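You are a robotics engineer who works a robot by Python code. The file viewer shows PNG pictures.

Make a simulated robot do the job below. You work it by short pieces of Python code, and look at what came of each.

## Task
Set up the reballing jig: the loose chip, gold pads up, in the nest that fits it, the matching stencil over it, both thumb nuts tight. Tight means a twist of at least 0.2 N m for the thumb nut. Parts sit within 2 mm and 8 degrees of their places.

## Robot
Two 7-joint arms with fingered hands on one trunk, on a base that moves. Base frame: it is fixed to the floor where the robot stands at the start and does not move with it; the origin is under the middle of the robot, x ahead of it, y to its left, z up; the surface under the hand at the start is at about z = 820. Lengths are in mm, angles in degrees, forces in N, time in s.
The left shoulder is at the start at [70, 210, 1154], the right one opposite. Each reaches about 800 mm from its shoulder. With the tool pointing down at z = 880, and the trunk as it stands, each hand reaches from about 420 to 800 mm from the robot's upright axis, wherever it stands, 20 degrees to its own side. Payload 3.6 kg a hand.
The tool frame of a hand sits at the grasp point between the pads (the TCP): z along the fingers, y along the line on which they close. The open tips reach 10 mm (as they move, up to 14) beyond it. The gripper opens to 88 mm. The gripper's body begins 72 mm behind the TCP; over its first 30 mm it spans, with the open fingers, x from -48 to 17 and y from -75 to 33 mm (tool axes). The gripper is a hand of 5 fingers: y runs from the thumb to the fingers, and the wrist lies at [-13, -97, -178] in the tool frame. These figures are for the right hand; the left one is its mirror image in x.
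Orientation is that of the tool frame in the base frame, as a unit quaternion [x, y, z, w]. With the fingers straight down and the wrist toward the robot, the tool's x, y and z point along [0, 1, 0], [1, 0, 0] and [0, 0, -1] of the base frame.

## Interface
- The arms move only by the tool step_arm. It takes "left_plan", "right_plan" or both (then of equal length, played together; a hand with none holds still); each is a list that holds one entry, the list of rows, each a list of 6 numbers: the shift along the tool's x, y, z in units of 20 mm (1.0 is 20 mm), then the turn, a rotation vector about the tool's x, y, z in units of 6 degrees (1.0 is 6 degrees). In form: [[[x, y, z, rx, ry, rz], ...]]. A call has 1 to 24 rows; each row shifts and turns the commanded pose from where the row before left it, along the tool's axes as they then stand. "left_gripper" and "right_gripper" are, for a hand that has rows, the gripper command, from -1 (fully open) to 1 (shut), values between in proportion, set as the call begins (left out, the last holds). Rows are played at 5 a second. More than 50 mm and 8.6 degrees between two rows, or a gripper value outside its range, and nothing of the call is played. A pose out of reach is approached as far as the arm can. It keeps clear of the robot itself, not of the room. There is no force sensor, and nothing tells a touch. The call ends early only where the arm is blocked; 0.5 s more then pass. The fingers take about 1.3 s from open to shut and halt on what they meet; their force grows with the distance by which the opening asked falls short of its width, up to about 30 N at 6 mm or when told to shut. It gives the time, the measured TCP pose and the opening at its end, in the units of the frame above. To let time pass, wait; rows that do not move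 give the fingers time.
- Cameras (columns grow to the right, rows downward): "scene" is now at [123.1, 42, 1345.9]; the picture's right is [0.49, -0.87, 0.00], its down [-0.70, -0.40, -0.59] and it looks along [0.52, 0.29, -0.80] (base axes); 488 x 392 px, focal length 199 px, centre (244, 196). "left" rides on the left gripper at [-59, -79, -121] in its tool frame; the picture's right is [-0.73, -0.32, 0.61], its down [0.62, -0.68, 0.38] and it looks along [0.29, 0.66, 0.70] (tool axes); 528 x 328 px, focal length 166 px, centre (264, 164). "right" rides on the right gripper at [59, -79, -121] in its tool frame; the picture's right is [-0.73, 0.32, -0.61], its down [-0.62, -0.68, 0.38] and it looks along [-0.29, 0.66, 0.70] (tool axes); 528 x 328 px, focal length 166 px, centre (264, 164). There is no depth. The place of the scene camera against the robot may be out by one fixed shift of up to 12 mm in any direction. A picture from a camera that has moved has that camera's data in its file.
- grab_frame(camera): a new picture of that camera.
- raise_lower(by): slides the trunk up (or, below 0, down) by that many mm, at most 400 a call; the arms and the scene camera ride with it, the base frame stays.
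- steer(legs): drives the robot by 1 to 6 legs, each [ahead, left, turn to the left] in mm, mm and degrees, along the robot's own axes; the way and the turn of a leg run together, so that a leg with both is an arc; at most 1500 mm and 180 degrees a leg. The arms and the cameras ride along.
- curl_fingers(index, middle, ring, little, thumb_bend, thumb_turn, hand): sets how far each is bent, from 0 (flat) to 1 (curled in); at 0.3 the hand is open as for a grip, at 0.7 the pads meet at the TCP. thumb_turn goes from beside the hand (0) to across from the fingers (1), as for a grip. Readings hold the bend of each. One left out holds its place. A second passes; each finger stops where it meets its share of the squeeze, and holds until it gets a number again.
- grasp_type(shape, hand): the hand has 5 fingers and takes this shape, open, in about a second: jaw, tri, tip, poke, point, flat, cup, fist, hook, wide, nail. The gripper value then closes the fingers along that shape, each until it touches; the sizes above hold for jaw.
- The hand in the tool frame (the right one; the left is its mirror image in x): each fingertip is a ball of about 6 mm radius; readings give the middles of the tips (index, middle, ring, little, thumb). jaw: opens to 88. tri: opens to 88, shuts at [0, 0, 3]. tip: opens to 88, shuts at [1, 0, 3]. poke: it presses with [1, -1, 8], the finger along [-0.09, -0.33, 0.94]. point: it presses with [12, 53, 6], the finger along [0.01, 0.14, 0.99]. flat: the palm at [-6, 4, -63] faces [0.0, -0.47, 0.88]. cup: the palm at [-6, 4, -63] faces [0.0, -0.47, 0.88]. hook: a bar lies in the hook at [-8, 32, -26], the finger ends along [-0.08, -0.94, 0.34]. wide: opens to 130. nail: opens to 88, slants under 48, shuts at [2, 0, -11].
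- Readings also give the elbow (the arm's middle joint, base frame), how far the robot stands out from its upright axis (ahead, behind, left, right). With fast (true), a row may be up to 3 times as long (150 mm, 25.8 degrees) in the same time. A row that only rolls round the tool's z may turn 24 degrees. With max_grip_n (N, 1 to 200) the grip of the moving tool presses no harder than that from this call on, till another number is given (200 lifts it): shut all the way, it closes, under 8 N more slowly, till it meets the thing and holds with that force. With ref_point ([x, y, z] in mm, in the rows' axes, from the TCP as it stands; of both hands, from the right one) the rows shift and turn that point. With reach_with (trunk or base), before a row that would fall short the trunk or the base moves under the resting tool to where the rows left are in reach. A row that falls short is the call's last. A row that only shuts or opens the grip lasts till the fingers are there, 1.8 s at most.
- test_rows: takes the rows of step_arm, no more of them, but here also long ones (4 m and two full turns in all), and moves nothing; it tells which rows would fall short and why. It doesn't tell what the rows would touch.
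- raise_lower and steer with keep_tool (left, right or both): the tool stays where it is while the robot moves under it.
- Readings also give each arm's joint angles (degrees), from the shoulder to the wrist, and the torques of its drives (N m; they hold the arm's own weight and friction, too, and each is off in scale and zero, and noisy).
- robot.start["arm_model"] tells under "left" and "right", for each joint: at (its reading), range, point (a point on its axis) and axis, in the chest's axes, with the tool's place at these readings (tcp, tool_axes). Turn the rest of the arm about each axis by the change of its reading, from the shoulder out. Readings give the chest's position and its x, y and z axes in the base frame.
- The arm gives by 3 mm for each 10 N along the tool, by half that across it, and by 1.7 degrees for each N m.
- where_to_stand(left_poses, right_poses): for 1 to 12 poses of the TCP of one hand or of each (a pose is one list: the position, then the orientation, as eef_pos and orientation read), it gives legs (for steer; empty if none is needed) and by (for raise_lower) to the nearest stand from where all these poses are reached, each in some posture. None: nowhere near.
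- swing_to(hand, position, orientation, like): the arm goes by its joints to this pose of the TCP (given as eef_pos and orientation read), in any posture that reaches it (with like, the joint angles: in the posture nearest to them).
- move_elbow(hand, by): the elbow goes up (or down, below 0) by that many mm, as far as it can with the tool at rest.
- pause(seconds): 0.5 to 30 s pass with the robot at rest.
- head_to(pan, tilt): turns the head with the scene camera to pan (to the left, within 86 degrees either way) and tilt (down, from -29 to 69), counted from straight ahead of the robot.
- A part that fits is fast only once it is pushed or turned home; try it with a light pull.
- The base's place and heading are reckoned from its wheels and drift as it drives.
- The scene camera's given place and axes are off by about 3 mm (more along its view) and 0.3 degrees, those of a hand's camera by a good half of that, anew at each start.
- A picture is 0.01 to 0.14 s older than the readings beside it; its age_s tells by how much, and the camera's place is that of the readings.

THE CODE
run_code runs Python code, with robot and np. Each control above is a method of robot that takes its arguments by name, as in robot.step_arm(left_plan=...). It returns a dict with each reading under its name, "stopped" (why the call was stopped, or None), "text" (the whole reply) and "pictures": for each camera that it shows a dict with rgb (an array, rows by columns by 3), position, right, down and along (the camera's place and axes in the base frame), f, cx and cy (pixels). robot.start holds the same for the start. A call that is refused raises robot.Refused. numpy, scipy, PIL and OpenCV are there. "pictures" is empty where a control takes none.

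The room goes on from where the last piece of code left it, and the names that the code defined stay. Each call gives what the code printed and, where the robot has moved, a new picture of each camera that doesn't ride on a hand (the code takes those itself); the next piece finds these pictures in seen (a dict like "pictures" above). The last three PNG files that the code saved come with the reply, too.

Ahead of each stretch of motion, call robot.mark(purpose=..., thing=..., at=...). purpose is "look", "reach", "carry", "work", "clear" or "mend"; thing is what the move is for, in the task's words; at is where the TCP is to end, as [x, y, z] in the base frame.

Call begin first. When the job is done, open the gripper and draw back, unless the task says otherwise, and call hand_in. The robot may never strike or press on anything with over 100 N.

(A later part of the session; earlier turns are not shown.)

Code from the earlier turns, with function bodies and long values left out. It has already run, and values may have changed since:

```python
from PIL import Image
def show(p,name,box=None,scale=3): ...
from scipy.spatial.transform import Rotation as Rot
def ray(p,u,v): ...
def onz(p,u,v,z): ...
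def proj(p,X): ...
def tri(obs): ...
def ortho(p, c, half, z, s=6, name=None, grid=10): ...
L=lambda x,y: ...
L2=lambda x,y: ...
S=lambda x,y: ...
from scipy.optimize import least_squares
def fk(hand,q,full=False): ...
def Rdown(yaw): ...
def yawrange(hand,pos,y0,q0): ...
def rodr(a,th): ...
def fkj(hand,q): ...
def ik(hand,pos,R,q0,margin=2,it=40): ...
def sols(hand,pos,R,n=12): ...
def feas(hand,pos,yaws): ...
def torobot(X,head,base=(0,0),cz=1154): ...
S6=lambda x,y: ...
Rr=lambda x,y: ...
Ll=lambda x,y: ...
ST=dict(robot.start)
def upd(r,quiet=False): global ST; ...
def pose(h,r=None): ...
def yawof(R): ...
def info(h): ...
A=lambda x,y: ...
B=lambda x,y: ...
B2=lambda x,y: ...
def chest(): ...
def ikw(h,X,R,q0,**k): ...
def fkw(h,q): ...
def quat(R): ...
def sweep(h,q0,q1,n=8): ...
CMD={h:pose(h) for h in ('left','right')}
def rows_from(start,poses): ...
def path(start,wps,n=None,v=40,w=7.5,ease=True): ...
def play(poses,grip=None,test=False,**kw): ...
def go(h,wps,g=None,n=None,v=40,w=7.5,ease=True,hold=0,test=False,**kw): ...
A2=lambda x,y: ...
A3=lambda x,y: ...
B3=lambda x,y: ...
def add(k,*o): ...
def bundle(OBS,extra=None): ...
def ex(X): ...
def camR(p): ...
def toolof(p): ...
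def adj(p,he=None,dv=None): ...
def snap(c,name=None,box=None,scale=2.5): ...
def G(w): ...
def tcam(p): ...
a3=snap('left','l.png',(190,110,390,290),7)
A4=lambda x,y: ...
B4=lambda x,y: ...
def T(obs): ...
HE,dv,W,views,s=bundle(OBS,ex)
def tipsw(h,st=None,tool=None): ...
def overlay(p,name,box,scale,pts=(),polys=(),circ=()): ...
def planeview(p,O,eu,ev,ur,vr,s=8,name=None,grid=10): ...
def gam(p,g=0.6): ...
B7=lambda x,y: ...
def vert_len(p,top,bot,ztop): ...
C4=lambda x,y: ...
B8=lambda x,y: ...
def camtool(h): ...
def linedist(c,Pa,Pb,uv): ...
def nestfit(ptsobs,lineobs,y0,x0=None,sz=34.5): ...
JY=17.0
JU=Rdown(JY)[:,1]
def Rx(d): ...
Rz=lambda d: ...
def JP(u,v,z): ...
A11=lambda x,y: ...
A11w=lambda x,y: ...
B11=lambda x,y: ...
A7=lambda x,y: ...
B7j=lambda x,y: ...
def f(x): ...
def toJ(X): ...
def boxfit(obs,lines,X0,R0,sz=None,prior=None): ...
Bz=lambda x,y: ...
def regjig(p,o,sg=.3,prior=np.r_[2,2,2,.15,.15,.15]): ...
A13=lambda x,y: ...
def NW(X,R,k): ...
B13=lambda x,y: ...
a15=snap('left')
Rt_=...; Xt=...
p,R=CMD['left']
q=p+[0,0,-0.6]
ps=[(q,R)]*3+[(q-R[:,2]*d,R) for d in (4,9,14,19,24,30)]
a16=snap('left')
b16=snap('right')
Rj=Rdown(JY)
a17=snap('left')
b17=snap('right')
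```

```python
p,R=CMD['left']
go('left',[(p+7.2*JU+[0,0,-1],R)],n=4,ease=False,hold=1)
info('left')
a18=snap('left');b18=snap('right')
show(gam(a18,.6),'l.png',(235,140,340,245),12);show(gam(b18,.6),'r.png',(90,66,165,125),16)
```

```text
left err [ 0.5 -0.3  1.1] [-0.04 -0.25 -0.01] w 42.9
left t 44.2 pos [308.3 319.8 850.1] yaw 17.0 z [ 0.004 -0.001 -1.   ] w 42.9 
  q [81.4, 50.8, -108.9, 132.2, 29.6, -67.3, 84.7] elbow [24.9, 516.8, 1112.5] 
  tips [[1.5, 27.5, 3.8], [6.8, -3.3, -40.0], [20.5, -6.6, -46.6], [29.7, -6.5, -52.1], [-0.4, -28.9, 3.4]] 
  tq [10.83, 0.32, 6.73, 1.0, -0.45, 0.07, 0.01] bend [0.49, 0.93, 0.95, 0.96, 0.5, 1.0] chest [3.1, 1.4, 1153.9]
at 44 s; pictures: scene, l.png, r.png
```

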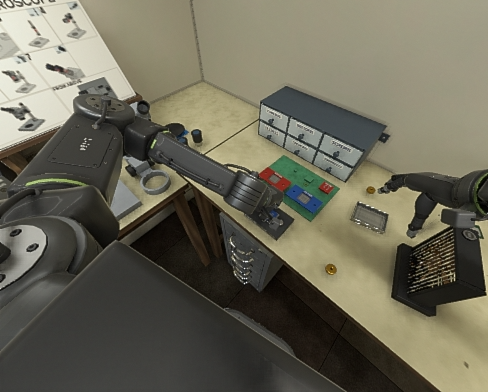

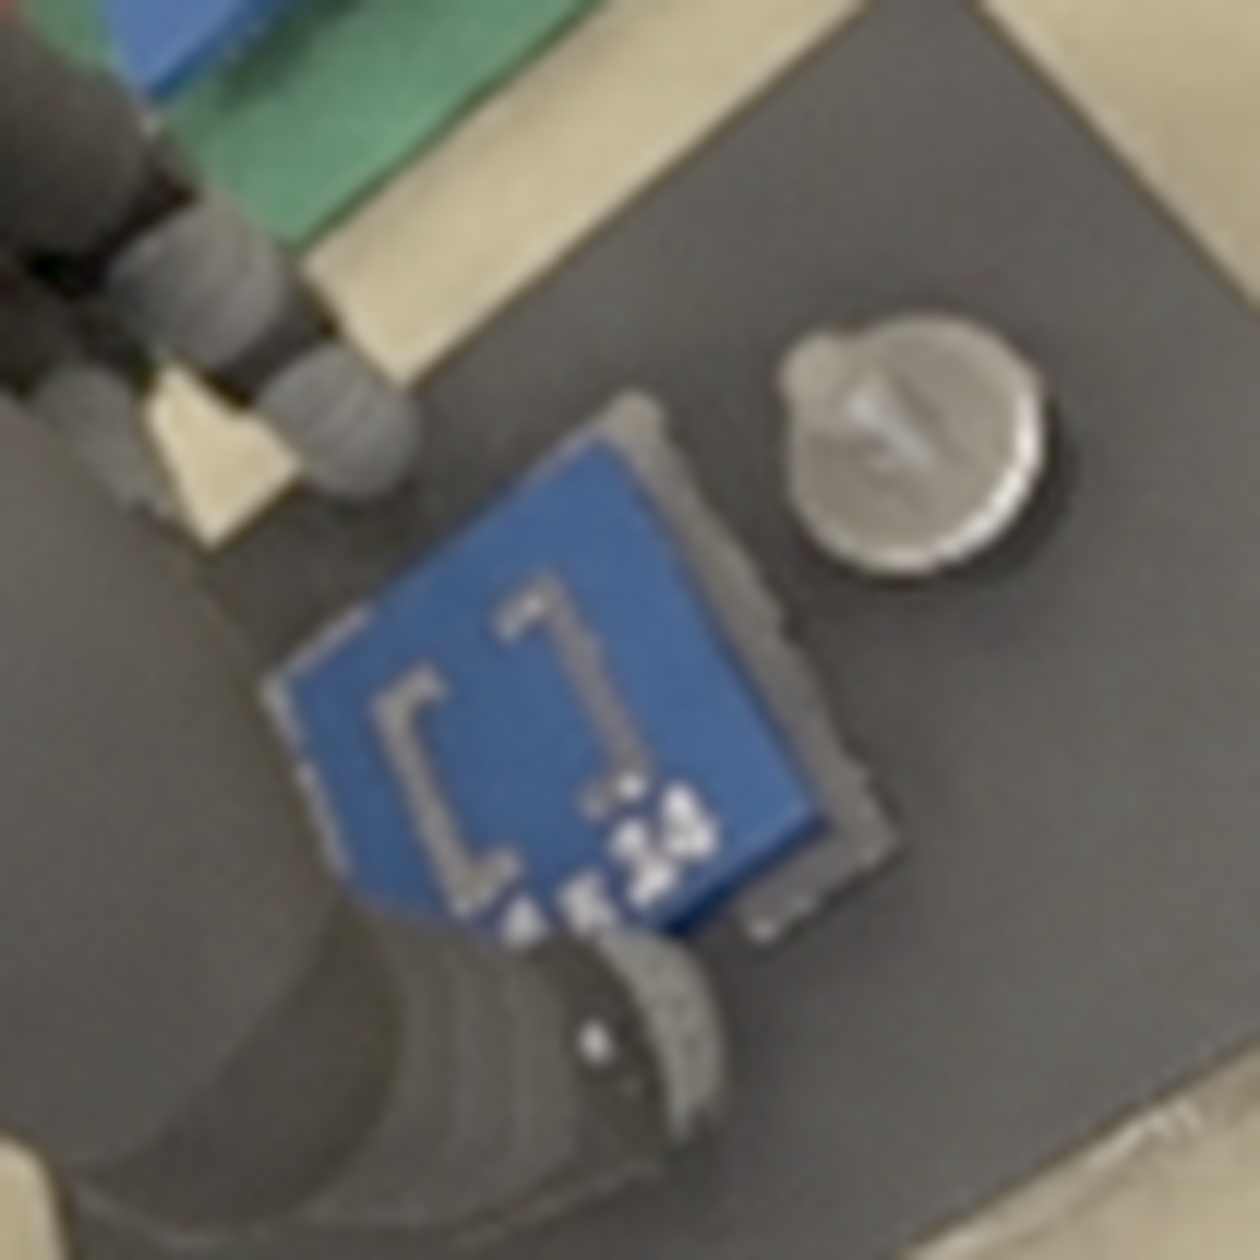

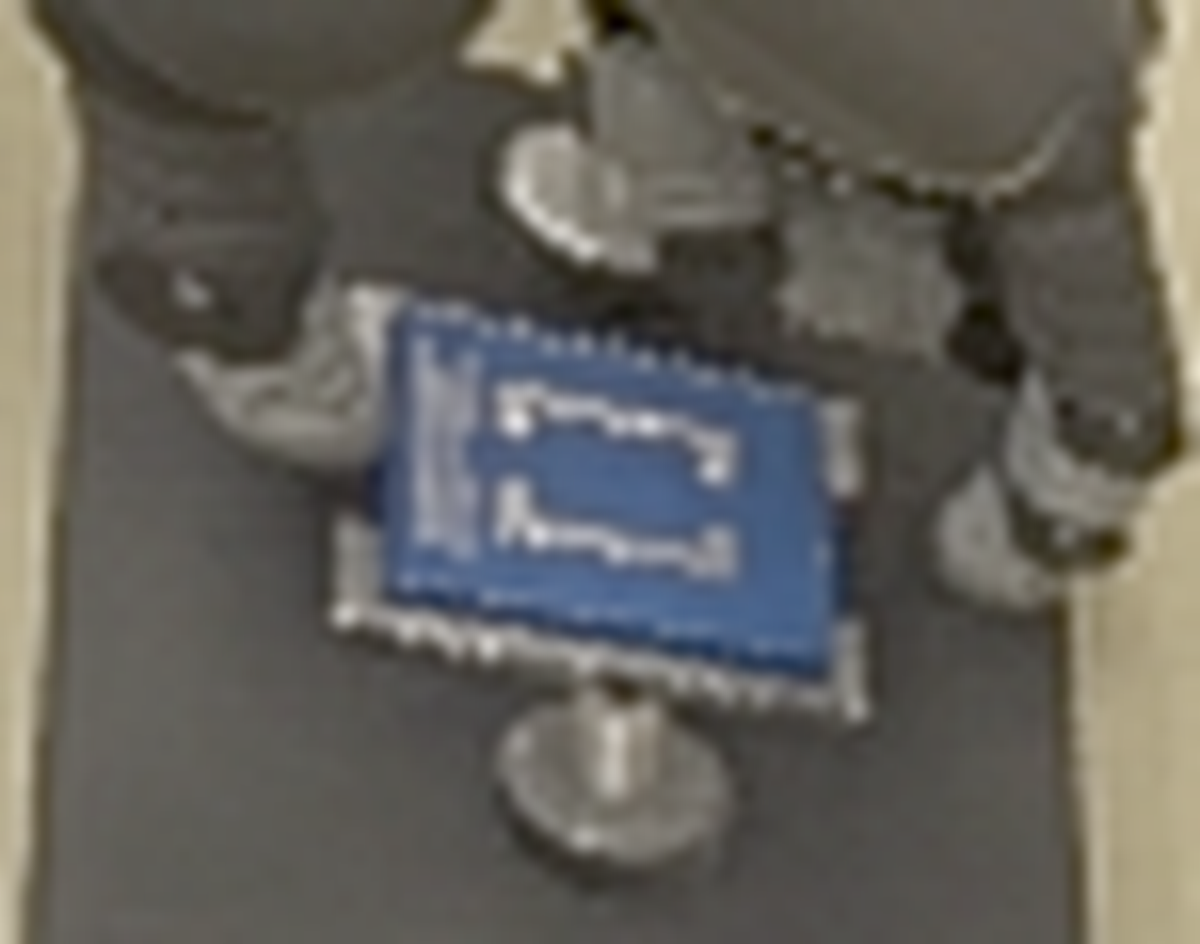

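```python
A3c=lambda x,y:(305+x/20,105+y/20)
c=adj(a3,None,dv[4])
cc=np.array([onz(c,*A3c(*uv),824.7) for uv in[(925,342),(1180,462),(940,703),(705,563)]]);print(cc.round(1),cc.mean(0))
print([np.round(np.linalg.norm(cc[i]-cc[i-1]),1) for i in range(4)],[np.round(np.degrees(np.arctan2(*(cc[i]-cc[i-1])[[1,0]]))%90,1) for i in range(4)])
print(np.array([onz(c,*A3c(*uv),831.6) for uv in[(730,255),(455,662),(85,530),(345,155)]]).round(1))
p,R=CMD['left']
pl=path(CMD['left'],[(p-2*JU+[0,0,3],R),(p-2*JU+[0,0,25],R),((380,340,900),Rdown(50)),((470,360,880),Rdown(90)),((482,361.5,848),Rdown(93)),((482,361.5,819),Rdown(93))],n=22)
print(play({'left':pl},test=True)['text'])
q=np.array(ST['left_joint angles'])
for X,R_ in pl[::3]+pl[-1:]:
    q,e=ikw('left',X,R_,q);print(q.round(0),round(e,1),fkw('left',q)[2][3].round(0))
```

```text
[[489.9 355.1 824.7]
 [475.7 354.  824.7]
 [474.6 368.4 824.7]
 [489.1 369.2 824.7]] [482.31845836 361.67712136 824.7       ]
[np.float64(14.2), np.float64(14.2), np.float64(14.5), np.float64(14.5)] [np.float64(3.3), np.float64(4.6), np.float64(4.2), np.float64(3.3)]
[[496.5 358.6 831.6]
 [489.9 381.3 831.6]
 [512.9 387.7 831.6]
 [519.2 364.3 831.6]]
every row is in reach
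left fingertips at the last pose, as now bent (base frame): [[480.0, 389.0, 815.0], [475.0, 357.0, 859.0], [461.0, 354.0, 866.0], [452.0, 352.0, 871.0], [483.0, 332.0, 816.0]]
[  82.   51. -109.  132.   30.  -67.   84.] 0.1 [  24.  513. 1115.]
[  85.   50. -106.  132.   36.  -72.   86.] 0.0 [  34.  512. 1126.]
[  91.   41. -109.  125.   42.  -79.  101.] 0.0 [  81.  497. 1148.]
[ 102.   29. -118.  115.   54.  -79.  116.] 0.0 [ 131.  466. 1197.]
[ 104.   18. -123.  101.   65.  -79.  126.] 0.0 [ 172.  427. 1211.]
[ 104.    8. -127.   84.   77.  -79.  131.] 0.0 [ 207.  385. 1210.]
[  96.   -1. -130.   65.   84.  -79.  131.] 0.0 [ 234.  347. 1170.]
[  93.   -2. -132.   61.   83.  -77.  131.] 0.0 [ 237.  341. 1150.]
[  93.   -2. -132.   61.   83.  -77.  131.] 0.0 [ 237.  341. 1150.]
at 44 s; pictures: scene
```

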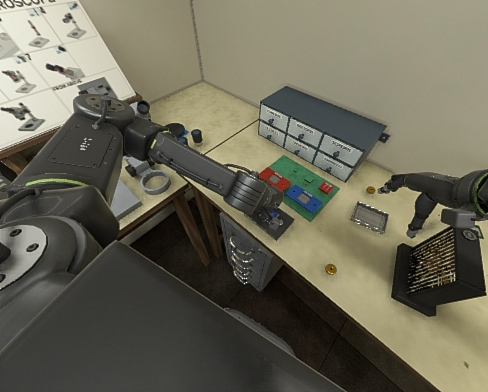

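```python
robot.mark(purpose='reach',thing='chip',at=[482,362,820])
p,R=CMD['left']
go('left',[(p-2.5*JU+[0,0,3],R),(p-2.5*JU+[0,0,25],R),((375,338,895),Rdown(48))],n=8)
a19=snap('left');b19=snap('right')
upd(robot.grasp_type(shape='nail',hand='left'))
go('left',[((468,359,876),Rdown(90)),((482.3,361.7,850),Rdown(93.8)),((482.3,361.7,836),Rdown(93.8))],g=G(24),n=11,hold=1,max_grip_n=5)
info('left')
a20=snap('left');b20=snap('right')
show(gam(a20,.7),'l.png',(220,140,330,250),11);show(gam(b19,.6),'r.png',(90,66,165,125),16)
print(tcam(a20),CMD['left'][0])
```

```text
left err [ 0.2 -0.1  1. ] [-0.36  0.02  0.16] w 43.1
left err [ 0.7 -1.7  0.4] [-0.24  0.22 -0.13] w 24.2
left t 50.5 pos [483.  360.  836.4] yaw 93.7 z [-0.004 -0.004 -1.   ] w 24.2 
  q [94.1, -1.3, -128.9, 62.7, 82.2, -80.1, 130.8] elbow [233.7, 347.2, 1157.8] 
  tips [[-2.5, 18.3, -10.4], [6.8, -3.3, -40.0], [21.1, -6.0, -46.0], [29.7, -6.5, -52.1], [-1.1, -18.1, -11.5]] 
  tq [16.87, 0.79, 4.59, -1.59, -0.49, -0.24, 0.01] bend [0.71, 0.93, 0.95, 0.96, 0.5, 1.0] chest [4.5, 1.0, 1154.9]
(array([486.03, 361.65, 835.18]), np.float64(93.73), array([-0.0053, -0.0048, -1.    ])) [482.3 361.7 836. ]
at 51 s; pictures: scene, l.png, r.png
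```

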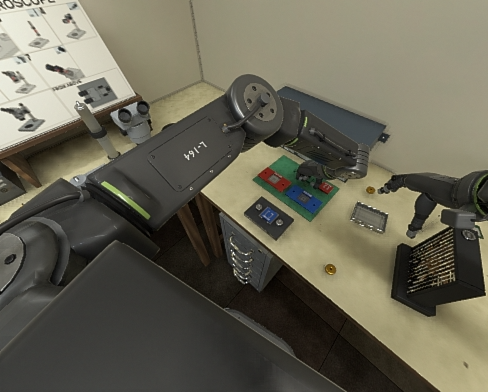

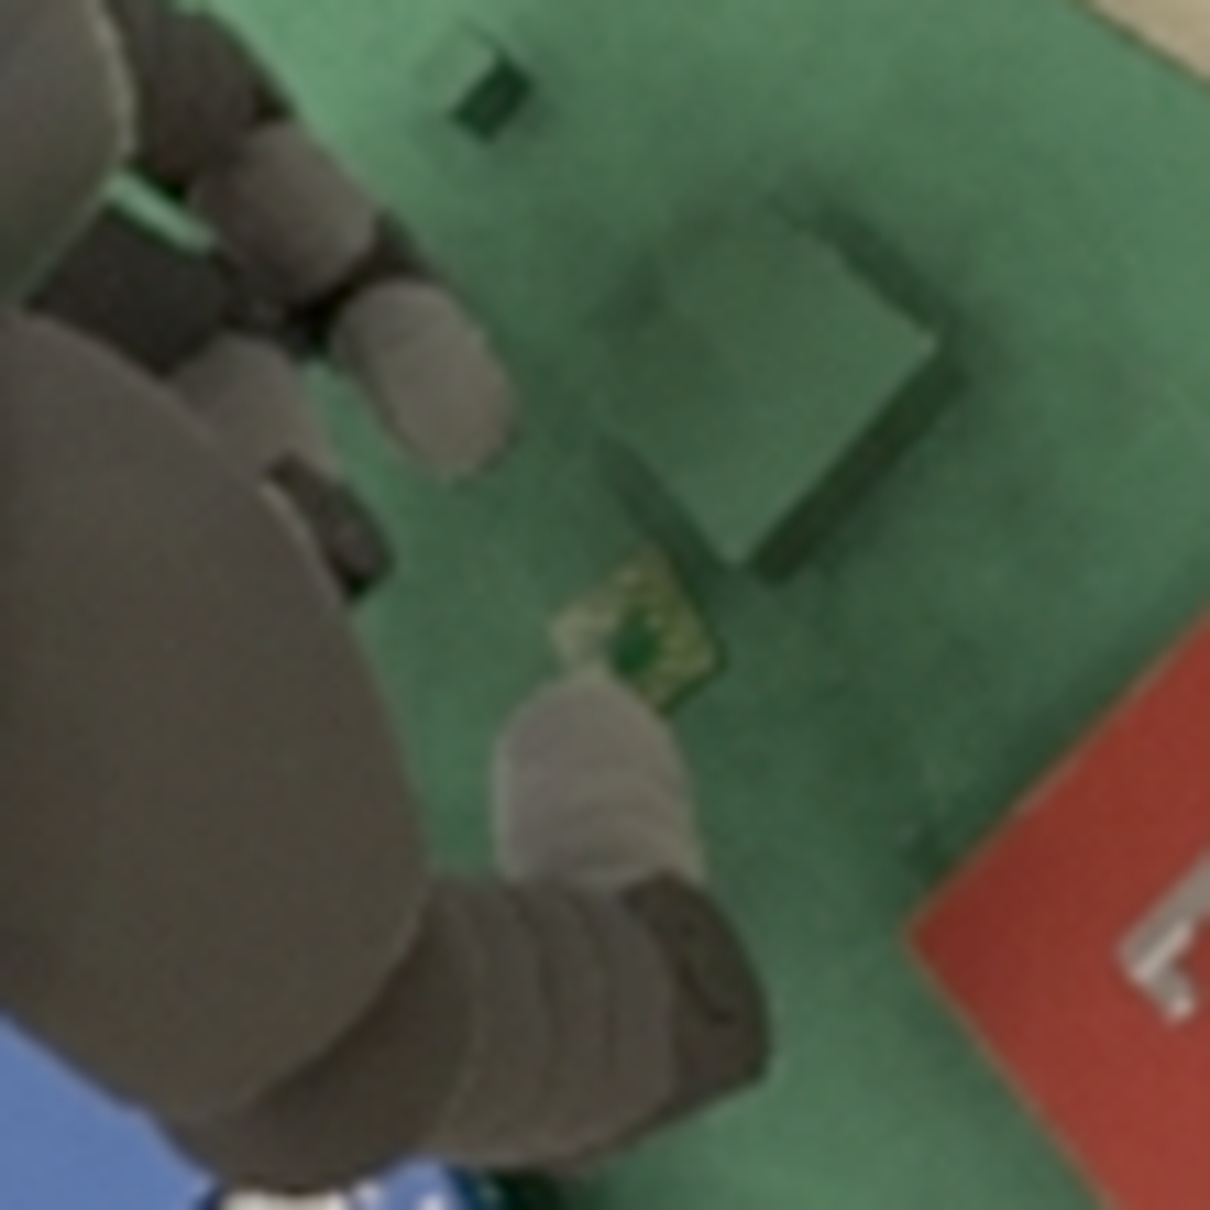

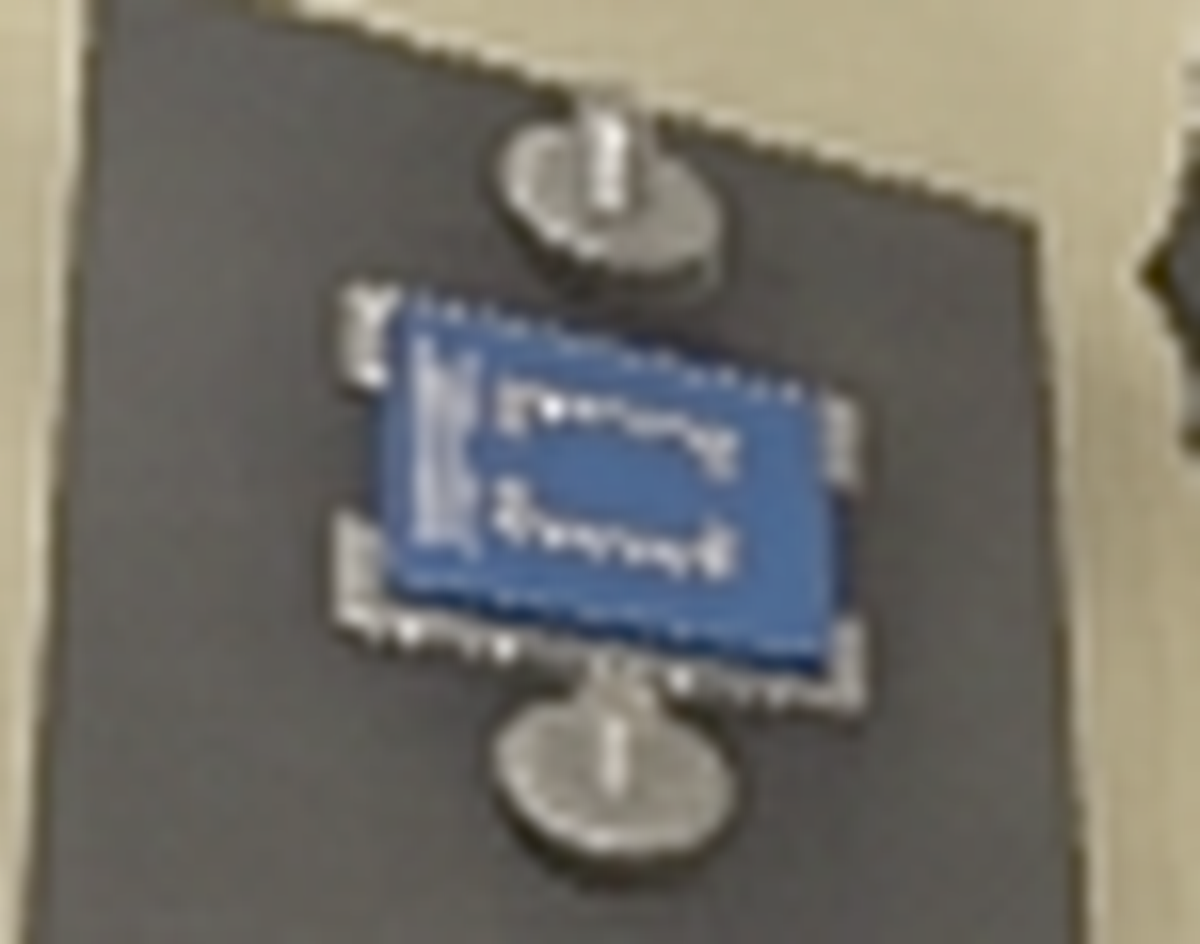

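```python
A20=lambda x,y:(220+x/11,140+y/11)
W['ris nr']=np.array([496.5,358.6,831.6]);W['ris nl']=np.array([489.9,381.3,831.6]);W['ris fr']=np.array([519.2,364.3,831.6]);W['ris fl']=np.array([512.9,387.7,831.6])
W['ch fr'],W['ch nr'],W['ch nl'],W['ch fl']=cc;W['ch c']=cc.mean(0)
ca,Xt,Rt_=regjig(a20,{'ris nr':A20(738,568),'ris fr':A20(940,340),'ch fr':A20(722,660),'ch fl':A20(648,546),'ch nl':A20(548,628),'ch c':A20(634,648)},prior=np.r_[2,2,1,.15,.15,.15])
print(Xt,Xt-CMD['left'][0],'chip in tool',(Rt_.T@(W['ch c']-Xt)).round(2))
ct=camtool('left')
for z in(-9,-10,-11):
    print(z,'index',onz(ct,*A20(453,415),z).round(1),'thumb',onz(ct,*A20(591,765),z).round(1),'| a4 index',onz(ct,*C4(352,392),z).round(1),'thumb',onz(ct,*C4(580,925),z).round(1))
show(gam(b20,.7),'r.png',(190,70,280,160),12)
```

```text
dv [-2.68  1.48 -0.54  0.02  0.   -0.08] res [-0.3 -0.  -0.3  1.3  0.7  0.6  1.4 -1.2 -0.5 -0.3 -0.1 -0.2]
[483.35217379 363.12681069 834.64493491] [ 1.05217379  1.42681069 -1.35506509] chip in tool [ 1.07 -1.34  9.96]
-9 index [-1.  15.7 -9. ] thumb [ -0.2 -18.4  -9. ] | a4 index [ 1.5 29.2 -9. ] thumb [  0.7 -29.3  -9. ]
-10 index [ -1.5  14.8 -10. ] thumb [ -0.7 -18.9 -10. ] | a4 index [  0.9  28.2 -10. ] thumb [  0.2 -29.7 -10. ]
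-11 index [ -2.  14. -11.] thumb [ -1.2 -19.5 -11. ] | a4 index [  0.4  27.2 -11. ] thumb [ -0.3 -30.1 -11. ]
at 51 s; pictures: r.png
```

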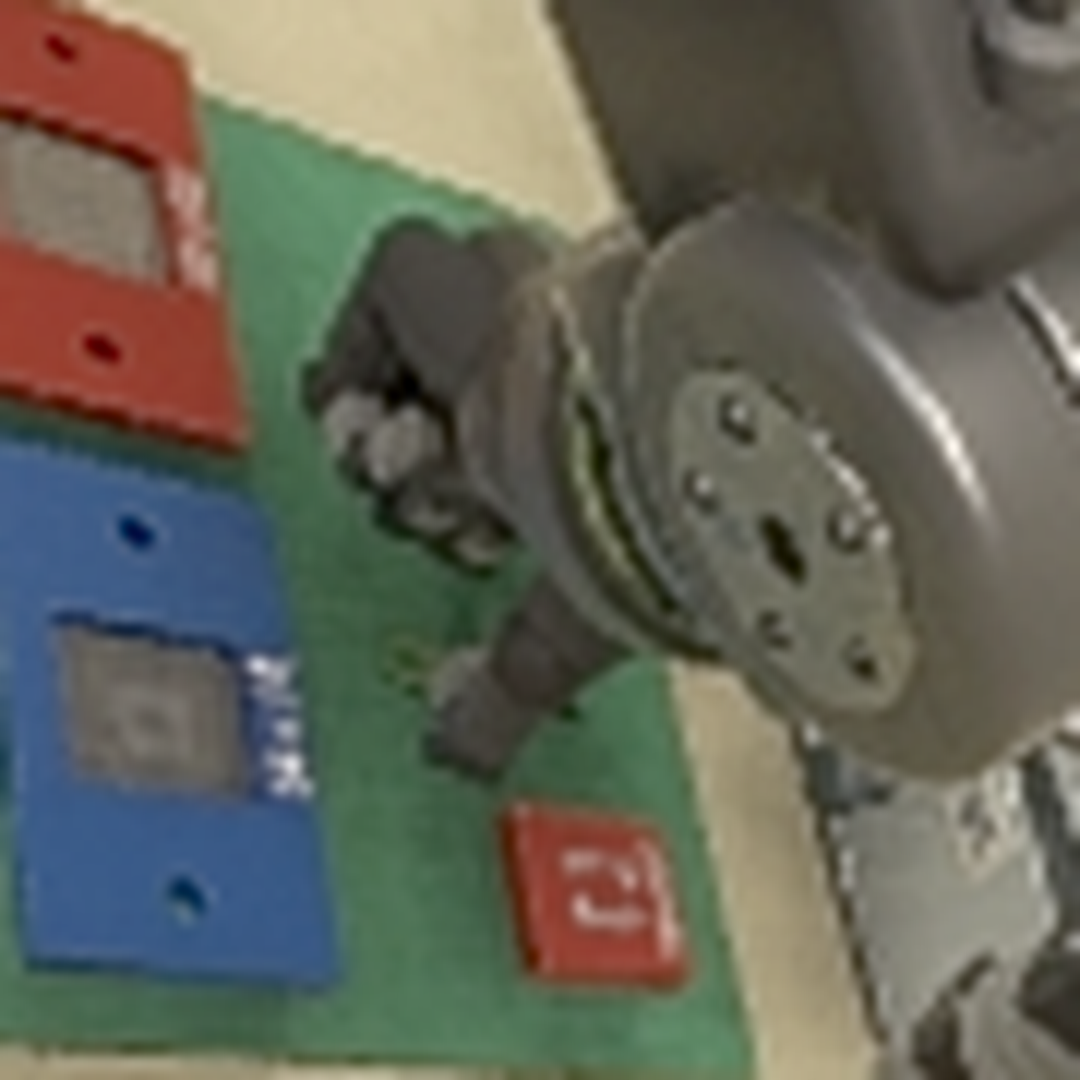

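```python
p,R=CMD['left']
q=p+2.7*R[:,0]
go('left',[(q+[0,0,-3],R),(q+[0,0,-16.8],R)],n=5,hold=1)
info('left')
a21=snap('left')
show(gam(a21,.7),'l.png',(235,155,305,235),15)
```

```text
left err [-0.9 -0.8  1.2] [-0.12  0.23 -0.13] w 24.3
left t 52.2 pos [478.7 360.7 820.4] yaw 93.7 z [-0.004 -0.002 -1.   ] w 24.3 
  q [92.4, -1.1, -129.4, 62.8, 80.8, -79.1, 132.1] elbow [234.2, 346.8, 1150.4] 
  tips [[-2.5, 18.3, -10.4], [6.8, -3.3, -40.0], [21.1, -6.0, -46.0], [29.7, -6.5, -52.1], [-1.1, -18.1, -11.5]] 
  tq [15.42, 0.79, 4.27, -1.14, -0.08, -0.32, 0.01] bend [0.71, 0.93, 0.95, 0.96, 0.5, 1.0] chest [4.6, 0.9, 1155.0]
at 52 s; pictures: scene, l.png
```

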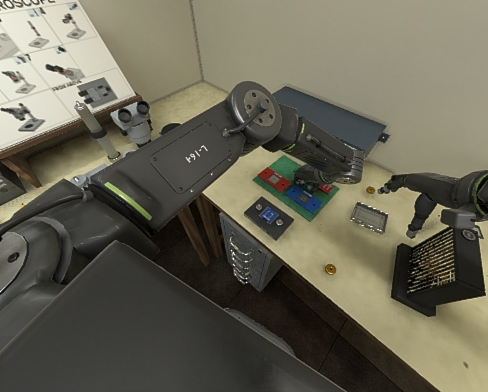

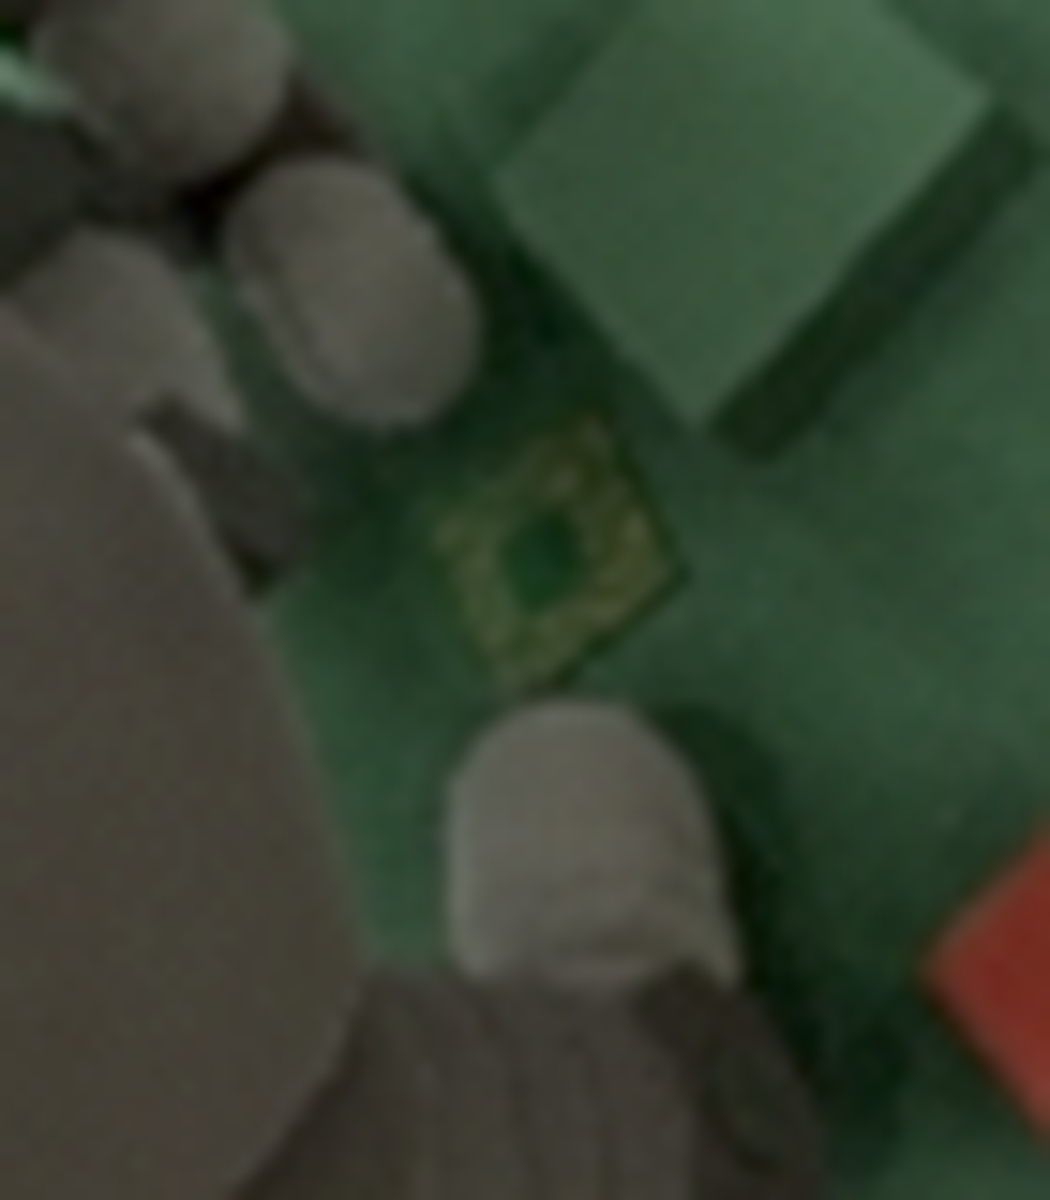

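```python
A21=lambda x,y:(235+x/15,155+y/15)
ca,Xt,Rt_=regjig(a21,{'ris nr':A21(703,428),'ris fr':A21(998,92),'ris nl':A21(492,180),'ch fr':A21(682,562),'ch fl':A21(600,410),'ch nl':A21(425,522),'ch nr':A21(512,697),'ch c':A21(546,555)},prior=np.r_[2,2,1,.15,.15,.15])
print(Xt,Xt-CMD['left'][0],'chip in tool',(Rt_.T@(W['ch c']-Xt)).round(2),tcam(a21))
print(onz(ct,*A21(546,555),-5).round(2))
```

```text
dv [-1.39 -0.12 -0.22  0.02 -0.03  0.  ] res [-0.4 -0.5 -0.2  0.5 -0.5  0.2  0.7  0.6  0.1 -1.9  0.1 -0.1 -0.2  1.2
  0.6 -0.7]
[478.68101744 362.36187793 819.74959606] [-0.92491859  0.84081746  0.54959606] chip in tool [-3.56 -0.93 -4.97] (array([480.07, 362.48, 819.97]), np.float64(93.65), array([-0.0059, -0.0029, -1.    ]))
[-2.77 -1.15 -5.  ]
at 52 s; pictures: none, as the robot has not moved
```

```python
p,R=CMD['left']
go('left',[(p-1.3*R[:,0]+[0,0,-0.9],R)],n=1,hold=1)
print(ST['left_joint torques'])
go('left',[CMD['left']],g=1,n=1,max_grip_n=5)
info('left')
a22=snap('left')
show(gam(a22,.6),'l.png',(235,155,305,235),15)
```

```text
left err [-2.1 -0.4  2.3] [-0.12  0.23 -0.02] w 23.7
[14.31, -0.01, 3.74, -2.05, -0.5, 0.09, 0.0]
left err [-0.   1.7  1. ] [-0.12  0.23 -0.02] w 10.6
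left t 54.3 pos [480.9 363.3 819.3] yaw 93.8 z [-0.004 -0.002 -1.   ] w 10.6 
  q [92.2, -1.2, -129.4, 62.1, 80.8, -79.1, 131.6] elbow [236.5, 345.2, 1147.8] 
  tips [[-3.7, 10.1, -11.0], [7.2, -3.0, -42.7], [21.2, -5.5, -48.8], [29.8, -7.5, -53.2], [-2.2, -13.6, -12.3]] 
  tq [13.87, -1.24, 4.59, -0.85, 0.25, 0.07, -0.04] bend [0.74, 0.95, 0.97, 0.98, 0.5, 1.0] chest [3.4, 0.8, 1154.6]
at 54 s; pictures: scene, l.png
```

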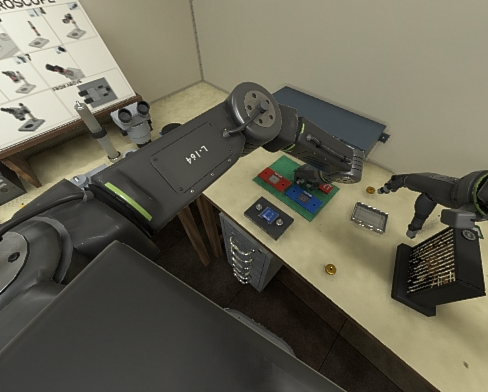

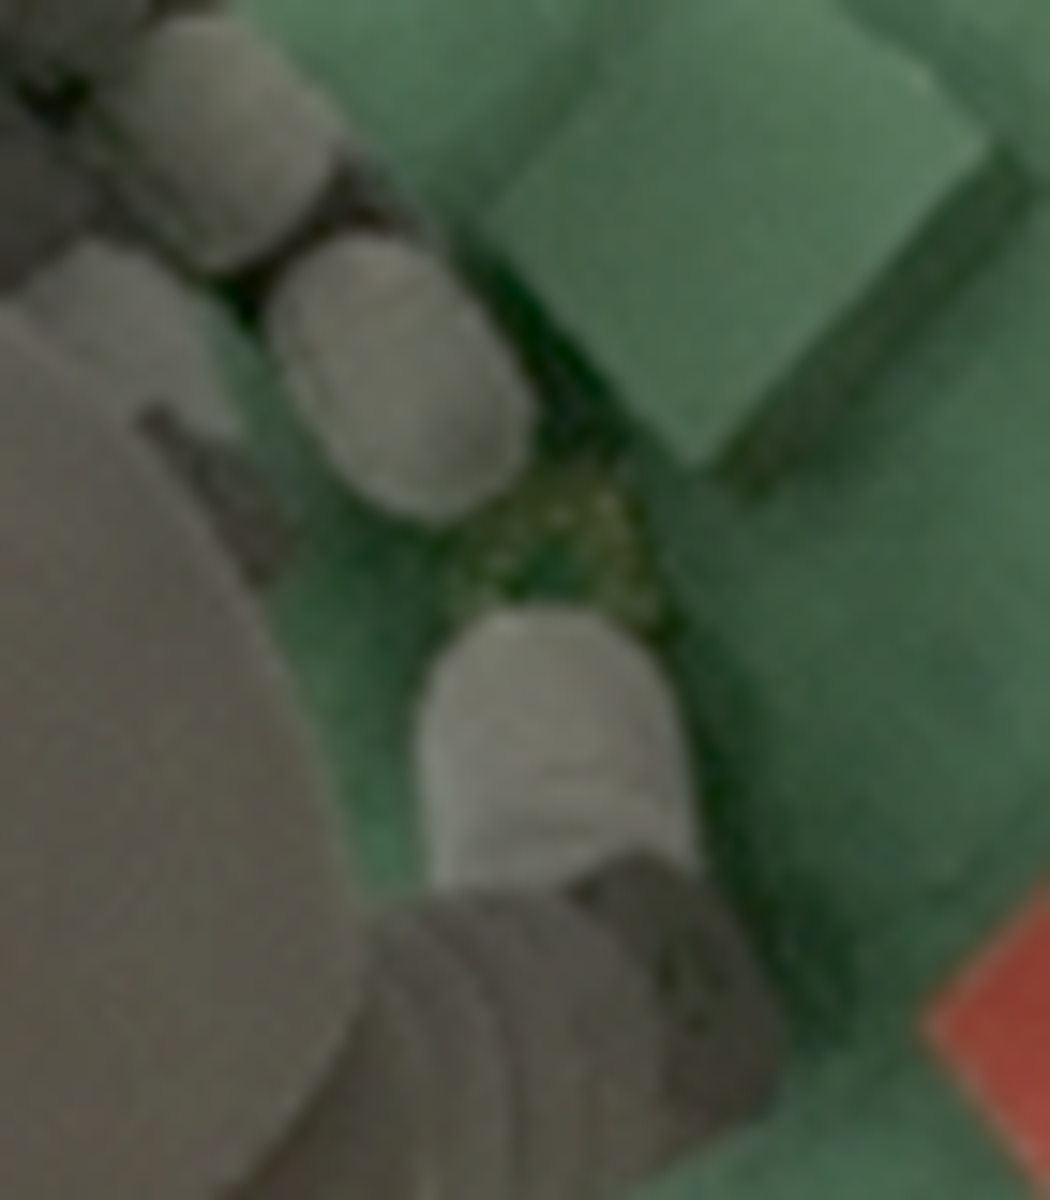

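```python
robot.mark(purpose='carry',thing='chip',at=[302,318,840])
p,R=CMD['left']
go('left',[(p+[0,0,8],R)],n=2,ease=False,hold=1)
info('left')
a23=snap('left');b23=snap('right')
show(gam(a23,.6),'l.png',(235,155,305,235),15);show(gam(b23,.7),'r.png',(205,105,255,150),20)
```

```text
left err [-0.  -1.1 -0.7] [-0.24  0.22 -0.13] w 9.5
left t 55.2 pos [480.9 360.5 825.6] yaw 93.7 z [-0.004 -0.004 -1.   ] w 9.5 
  q [92.9, -0.9, -128.9, 63.1, 81.0, -79.6, 131.6] elbow [235.0, 347.1, 1152.6] 
  tips [[-2.8, 9.8, -9.9], [6.7, -2.2, -48.3], [21.5, -5.8, -53.3], [31.4, -6.0, -57.1], [-2.2, -13.6, -12.3]] 
  tq [16.8, 0.37, 4.81, -1.96, -0.36, -0.33, -0.02] bend [0.74, 1.0, 1.0, 1.0, 0.5, 1.0] chest [3.6, 0.7, 1154.6]
at 55 s; pictures: scene, l.png, r.png
```

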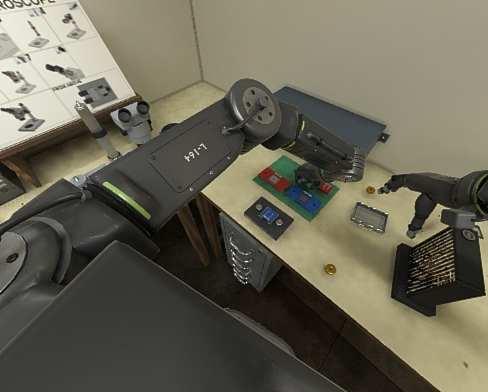

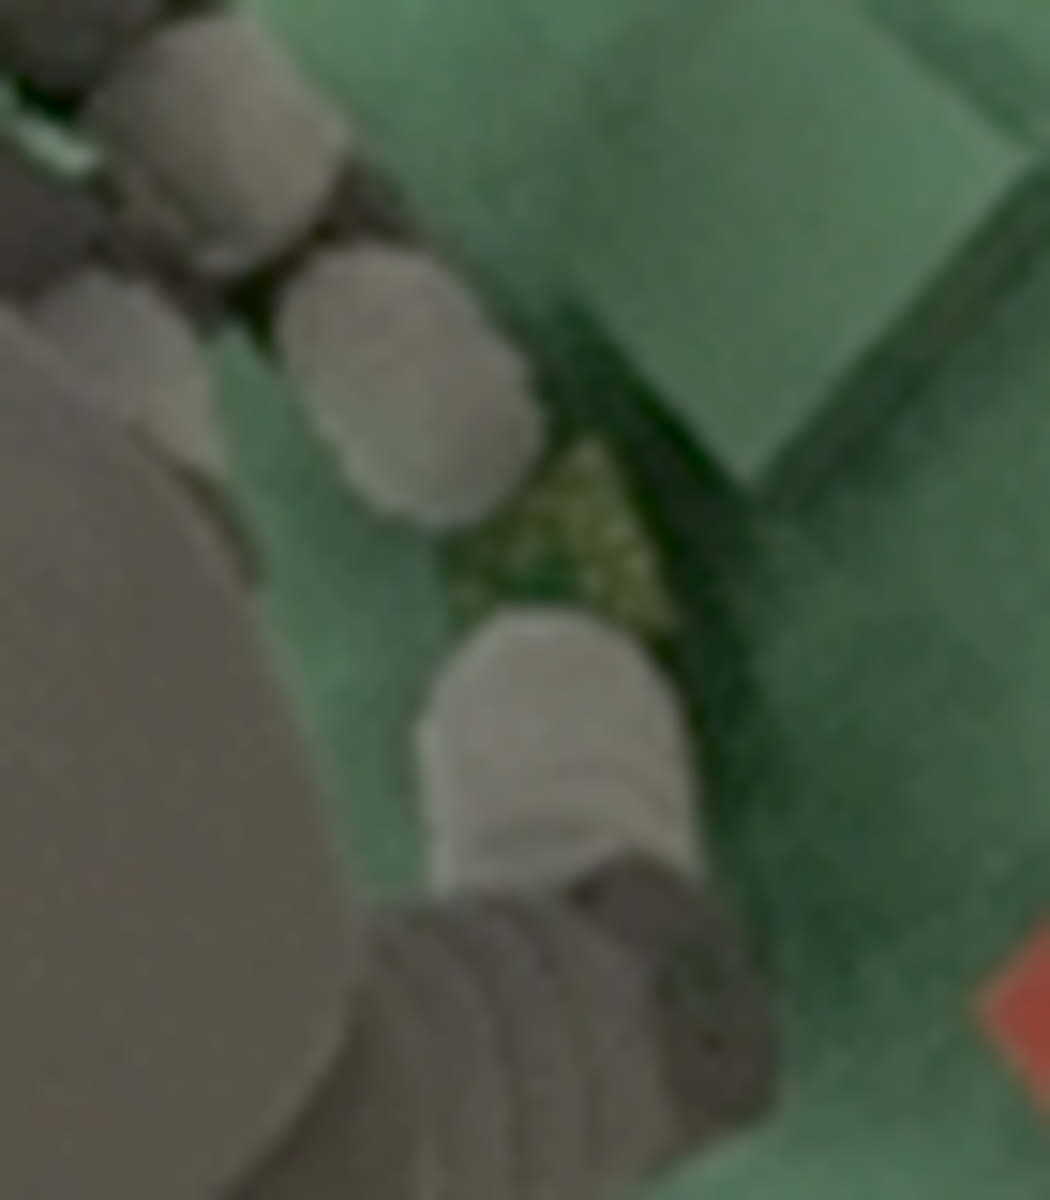

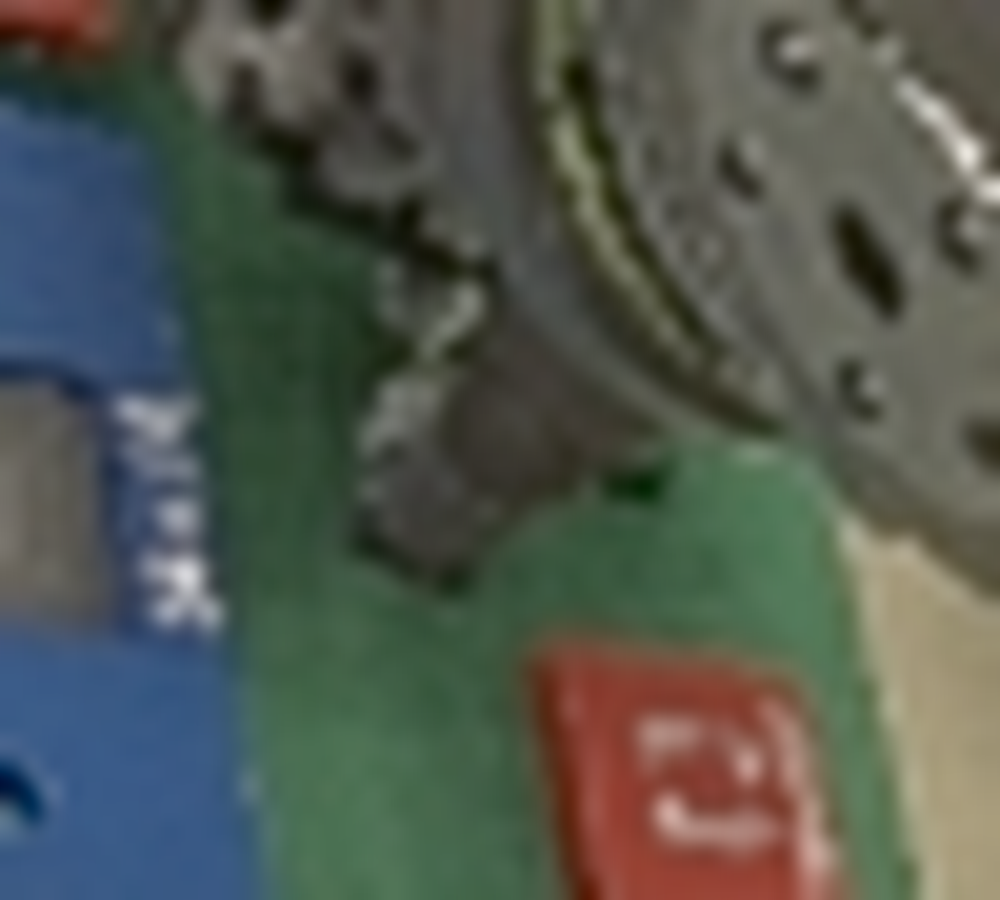

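```python
upd(robot.pause(seconds=2))
info('left')
a24=snap('left')
def strip(ps,box,scale,name,g=.55):
    ims=[np.array(Image.fromarray(gam(p,g)['rgb']).crop(box).resize((int((box[2]-box[0])*scale),int((box[3]-box[1])*scale)),Image.LANCZOS)) for p in ps]
    Image.fromarray(np.concatenate(ims,1)).save(name)
strip([a22,a23,a24],(257,175,287,205),16,'l.png',.5)
```

```text
left t 57.2 pos [479.6 361.1 825.9] yaw 93.8 z [-0.004 -0.004 -1.   ] w 9.4 
  q [93.0, -0.7, -128.9, 63.1, 80.9, -79.6, 131.6] elbow [235.2, 349.1, 1153.0] 
  tips [[-2.8, 9.8, -9.9], [6.7, -2.2, -48.3], [21.4, -4.9, -54.9], [31.0, -4.5, -58.3], [-2.2, -13.6, -12.3]] 
  tq [16.29, 0.29, 4.6, -1.73, -0.41, -0.26, 0.01] bend [0.74, 0.99, 1.0, 1.0, 0.5, 1.0] chest [3.7, 0.8, 1154.7]
at 57 s; pictures: scene, l.png
```

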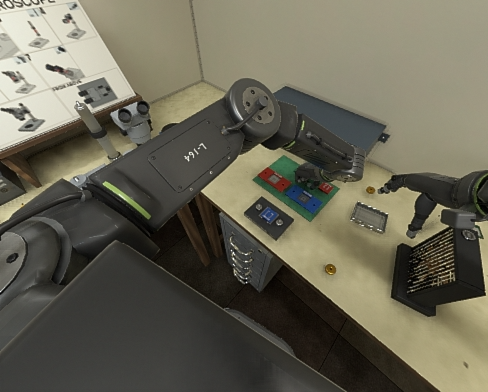

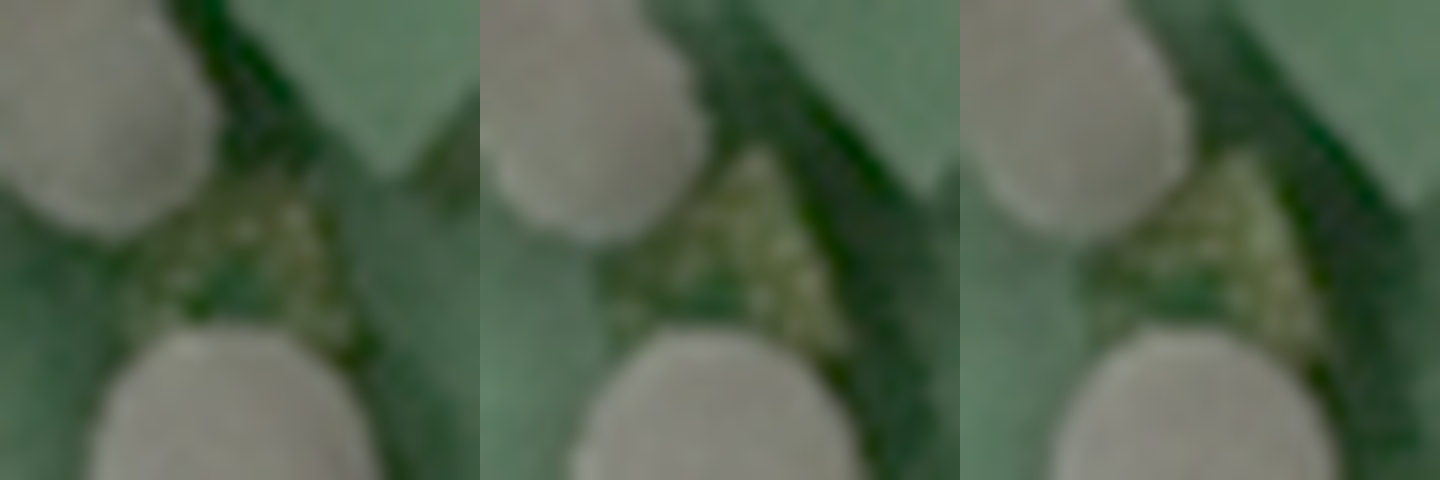

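```python
def chipfit(o,sg=.4,x0=None,pz=(-6,1.5)):
    def mk(x):
        Rn=Rot.from_rotvec(np.radians(x[3:6])).as_matrix();return lambda a,b:x[:3]+Rn@np.array([a*7.1,b*7.1,0])
    def f(x):
        N=mk(x);r=[]
        for k,uv in o.items():r+=list((proj(ct,N(*k))-uv)/sg)
        return r+[(x[2]-pz[0])/pz[1],(x[1]+2)/1.0]+list(x[3:6]/25)
    s=least_squares(f,np.array([-2,-2,-6,0,0,0.]));return s.x,s.fun.round(1),mk(s.x)
Z=lambda x,y:(257+x/16,175+y/16)
x,res,N=chipfit({(-1,1):Z(290,138),(-1,-1):Z(385,368),(1,1):Z(110,272),(0,0):Z(232,302)})
print(x.round(1),res);print([N(a_,b_).round(1) for a_ in(-1,1) for b_ in(-1,1)])
p,R=CMD['left']
pl=path(CMD['left'],[(p+[0,0,22],R),((455,355,868),Rdown(82)),((345,328,875),Rdown(30)),(JP(2,0,32),Rdown(17)),(JP(1.5,2,15),Rdown(17))],n=20)
print(play({'left':pl},test=True)['text'])
```

```text
[-1.9 -3.1 -4.4 -4.1 -3.3  5.7] [ 0.1 -0.2 -0.6 -0.9 -0.6 -0.9  0.8  1.6  1.1 -1.1 -0.2 -0.1  0.2]
[array([ -8.2, -10.8,  -4.2]), array([-9.6,  3.3, -5.3]), array([ 5.9, -9.4, -3.5]), array([ 4.5,  4.7, -4.5])]
every row is in reach
left fingertips at the last pose, as now bent (base frame): [[313.0, 320.0, 861.0], [299.0, 326.0, 899.0], [292.0, 339.0, 905.0], [289.0, 348.0, 909.0], [291.0, 315.0, 863.0]]
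at 57 s; pictures: scene
```

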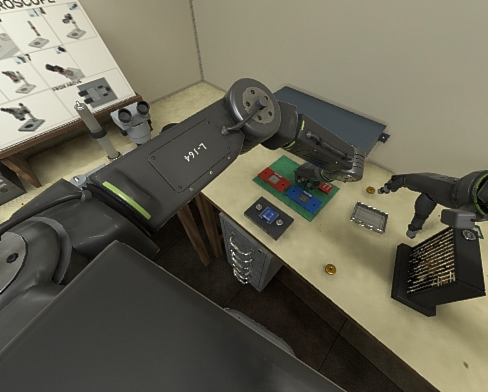

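```python
Rc=Rdown(22.5)
tgt=JP(0,0,0)-Rc@np.array([-1.9,-3.1,0]);tgt[2]=846.5
print(tgt)
p,R=CMD['left']
pl=path(CMD['left'],[(p+[0,0,20],R),((455,355,866),Rdown(82)),((345,328,872),Rdown(34)),(tgt+[0,0,16],Rc),(tgt,Rc)],n=21)
play({'left':pl+pl[-1:]})
info('left')
a25=snap('left');b25=snap('right')
show(gam(a25,.6),'l.png',(235,145,335,240),12);show(gam(b25,.6),'r.png',(100,70,155,120),22)
```

```text
[304.43692803 321.34168975 846.5       ]
left err [ 0.1 -1.7 -0.1] [ 0.06  0.1  -0.07] w 8.3
left t 62.3 pos [304.5 319.6 846.4] yaw 22.4 z [-0.002  0.001 -1.   ] w 8.3 
  q [97.9, 43.9, -126.9, 133.0, 30.5, -65.5, 102.0] elbow [61.2, 507.9, 1165.6] 
  tips [[-3.6, 8.9, -9.7], [6.7, -2.2, -48.3], [21.4, -4.9, -54.9], [31.0, -4.5, -58.3], [-3.0, -13.0, -11.7]] 
  tq [10.54, -0.77, 6.32, 0.67, -0.57, -0.16, 0.03] bend [0.74, 0.99, 1.0, 1.0, 0.5, 1.0] chest [3.2, 1.3, 1147.7]
at 62 s; pictures: scene, l.png, r.png
```

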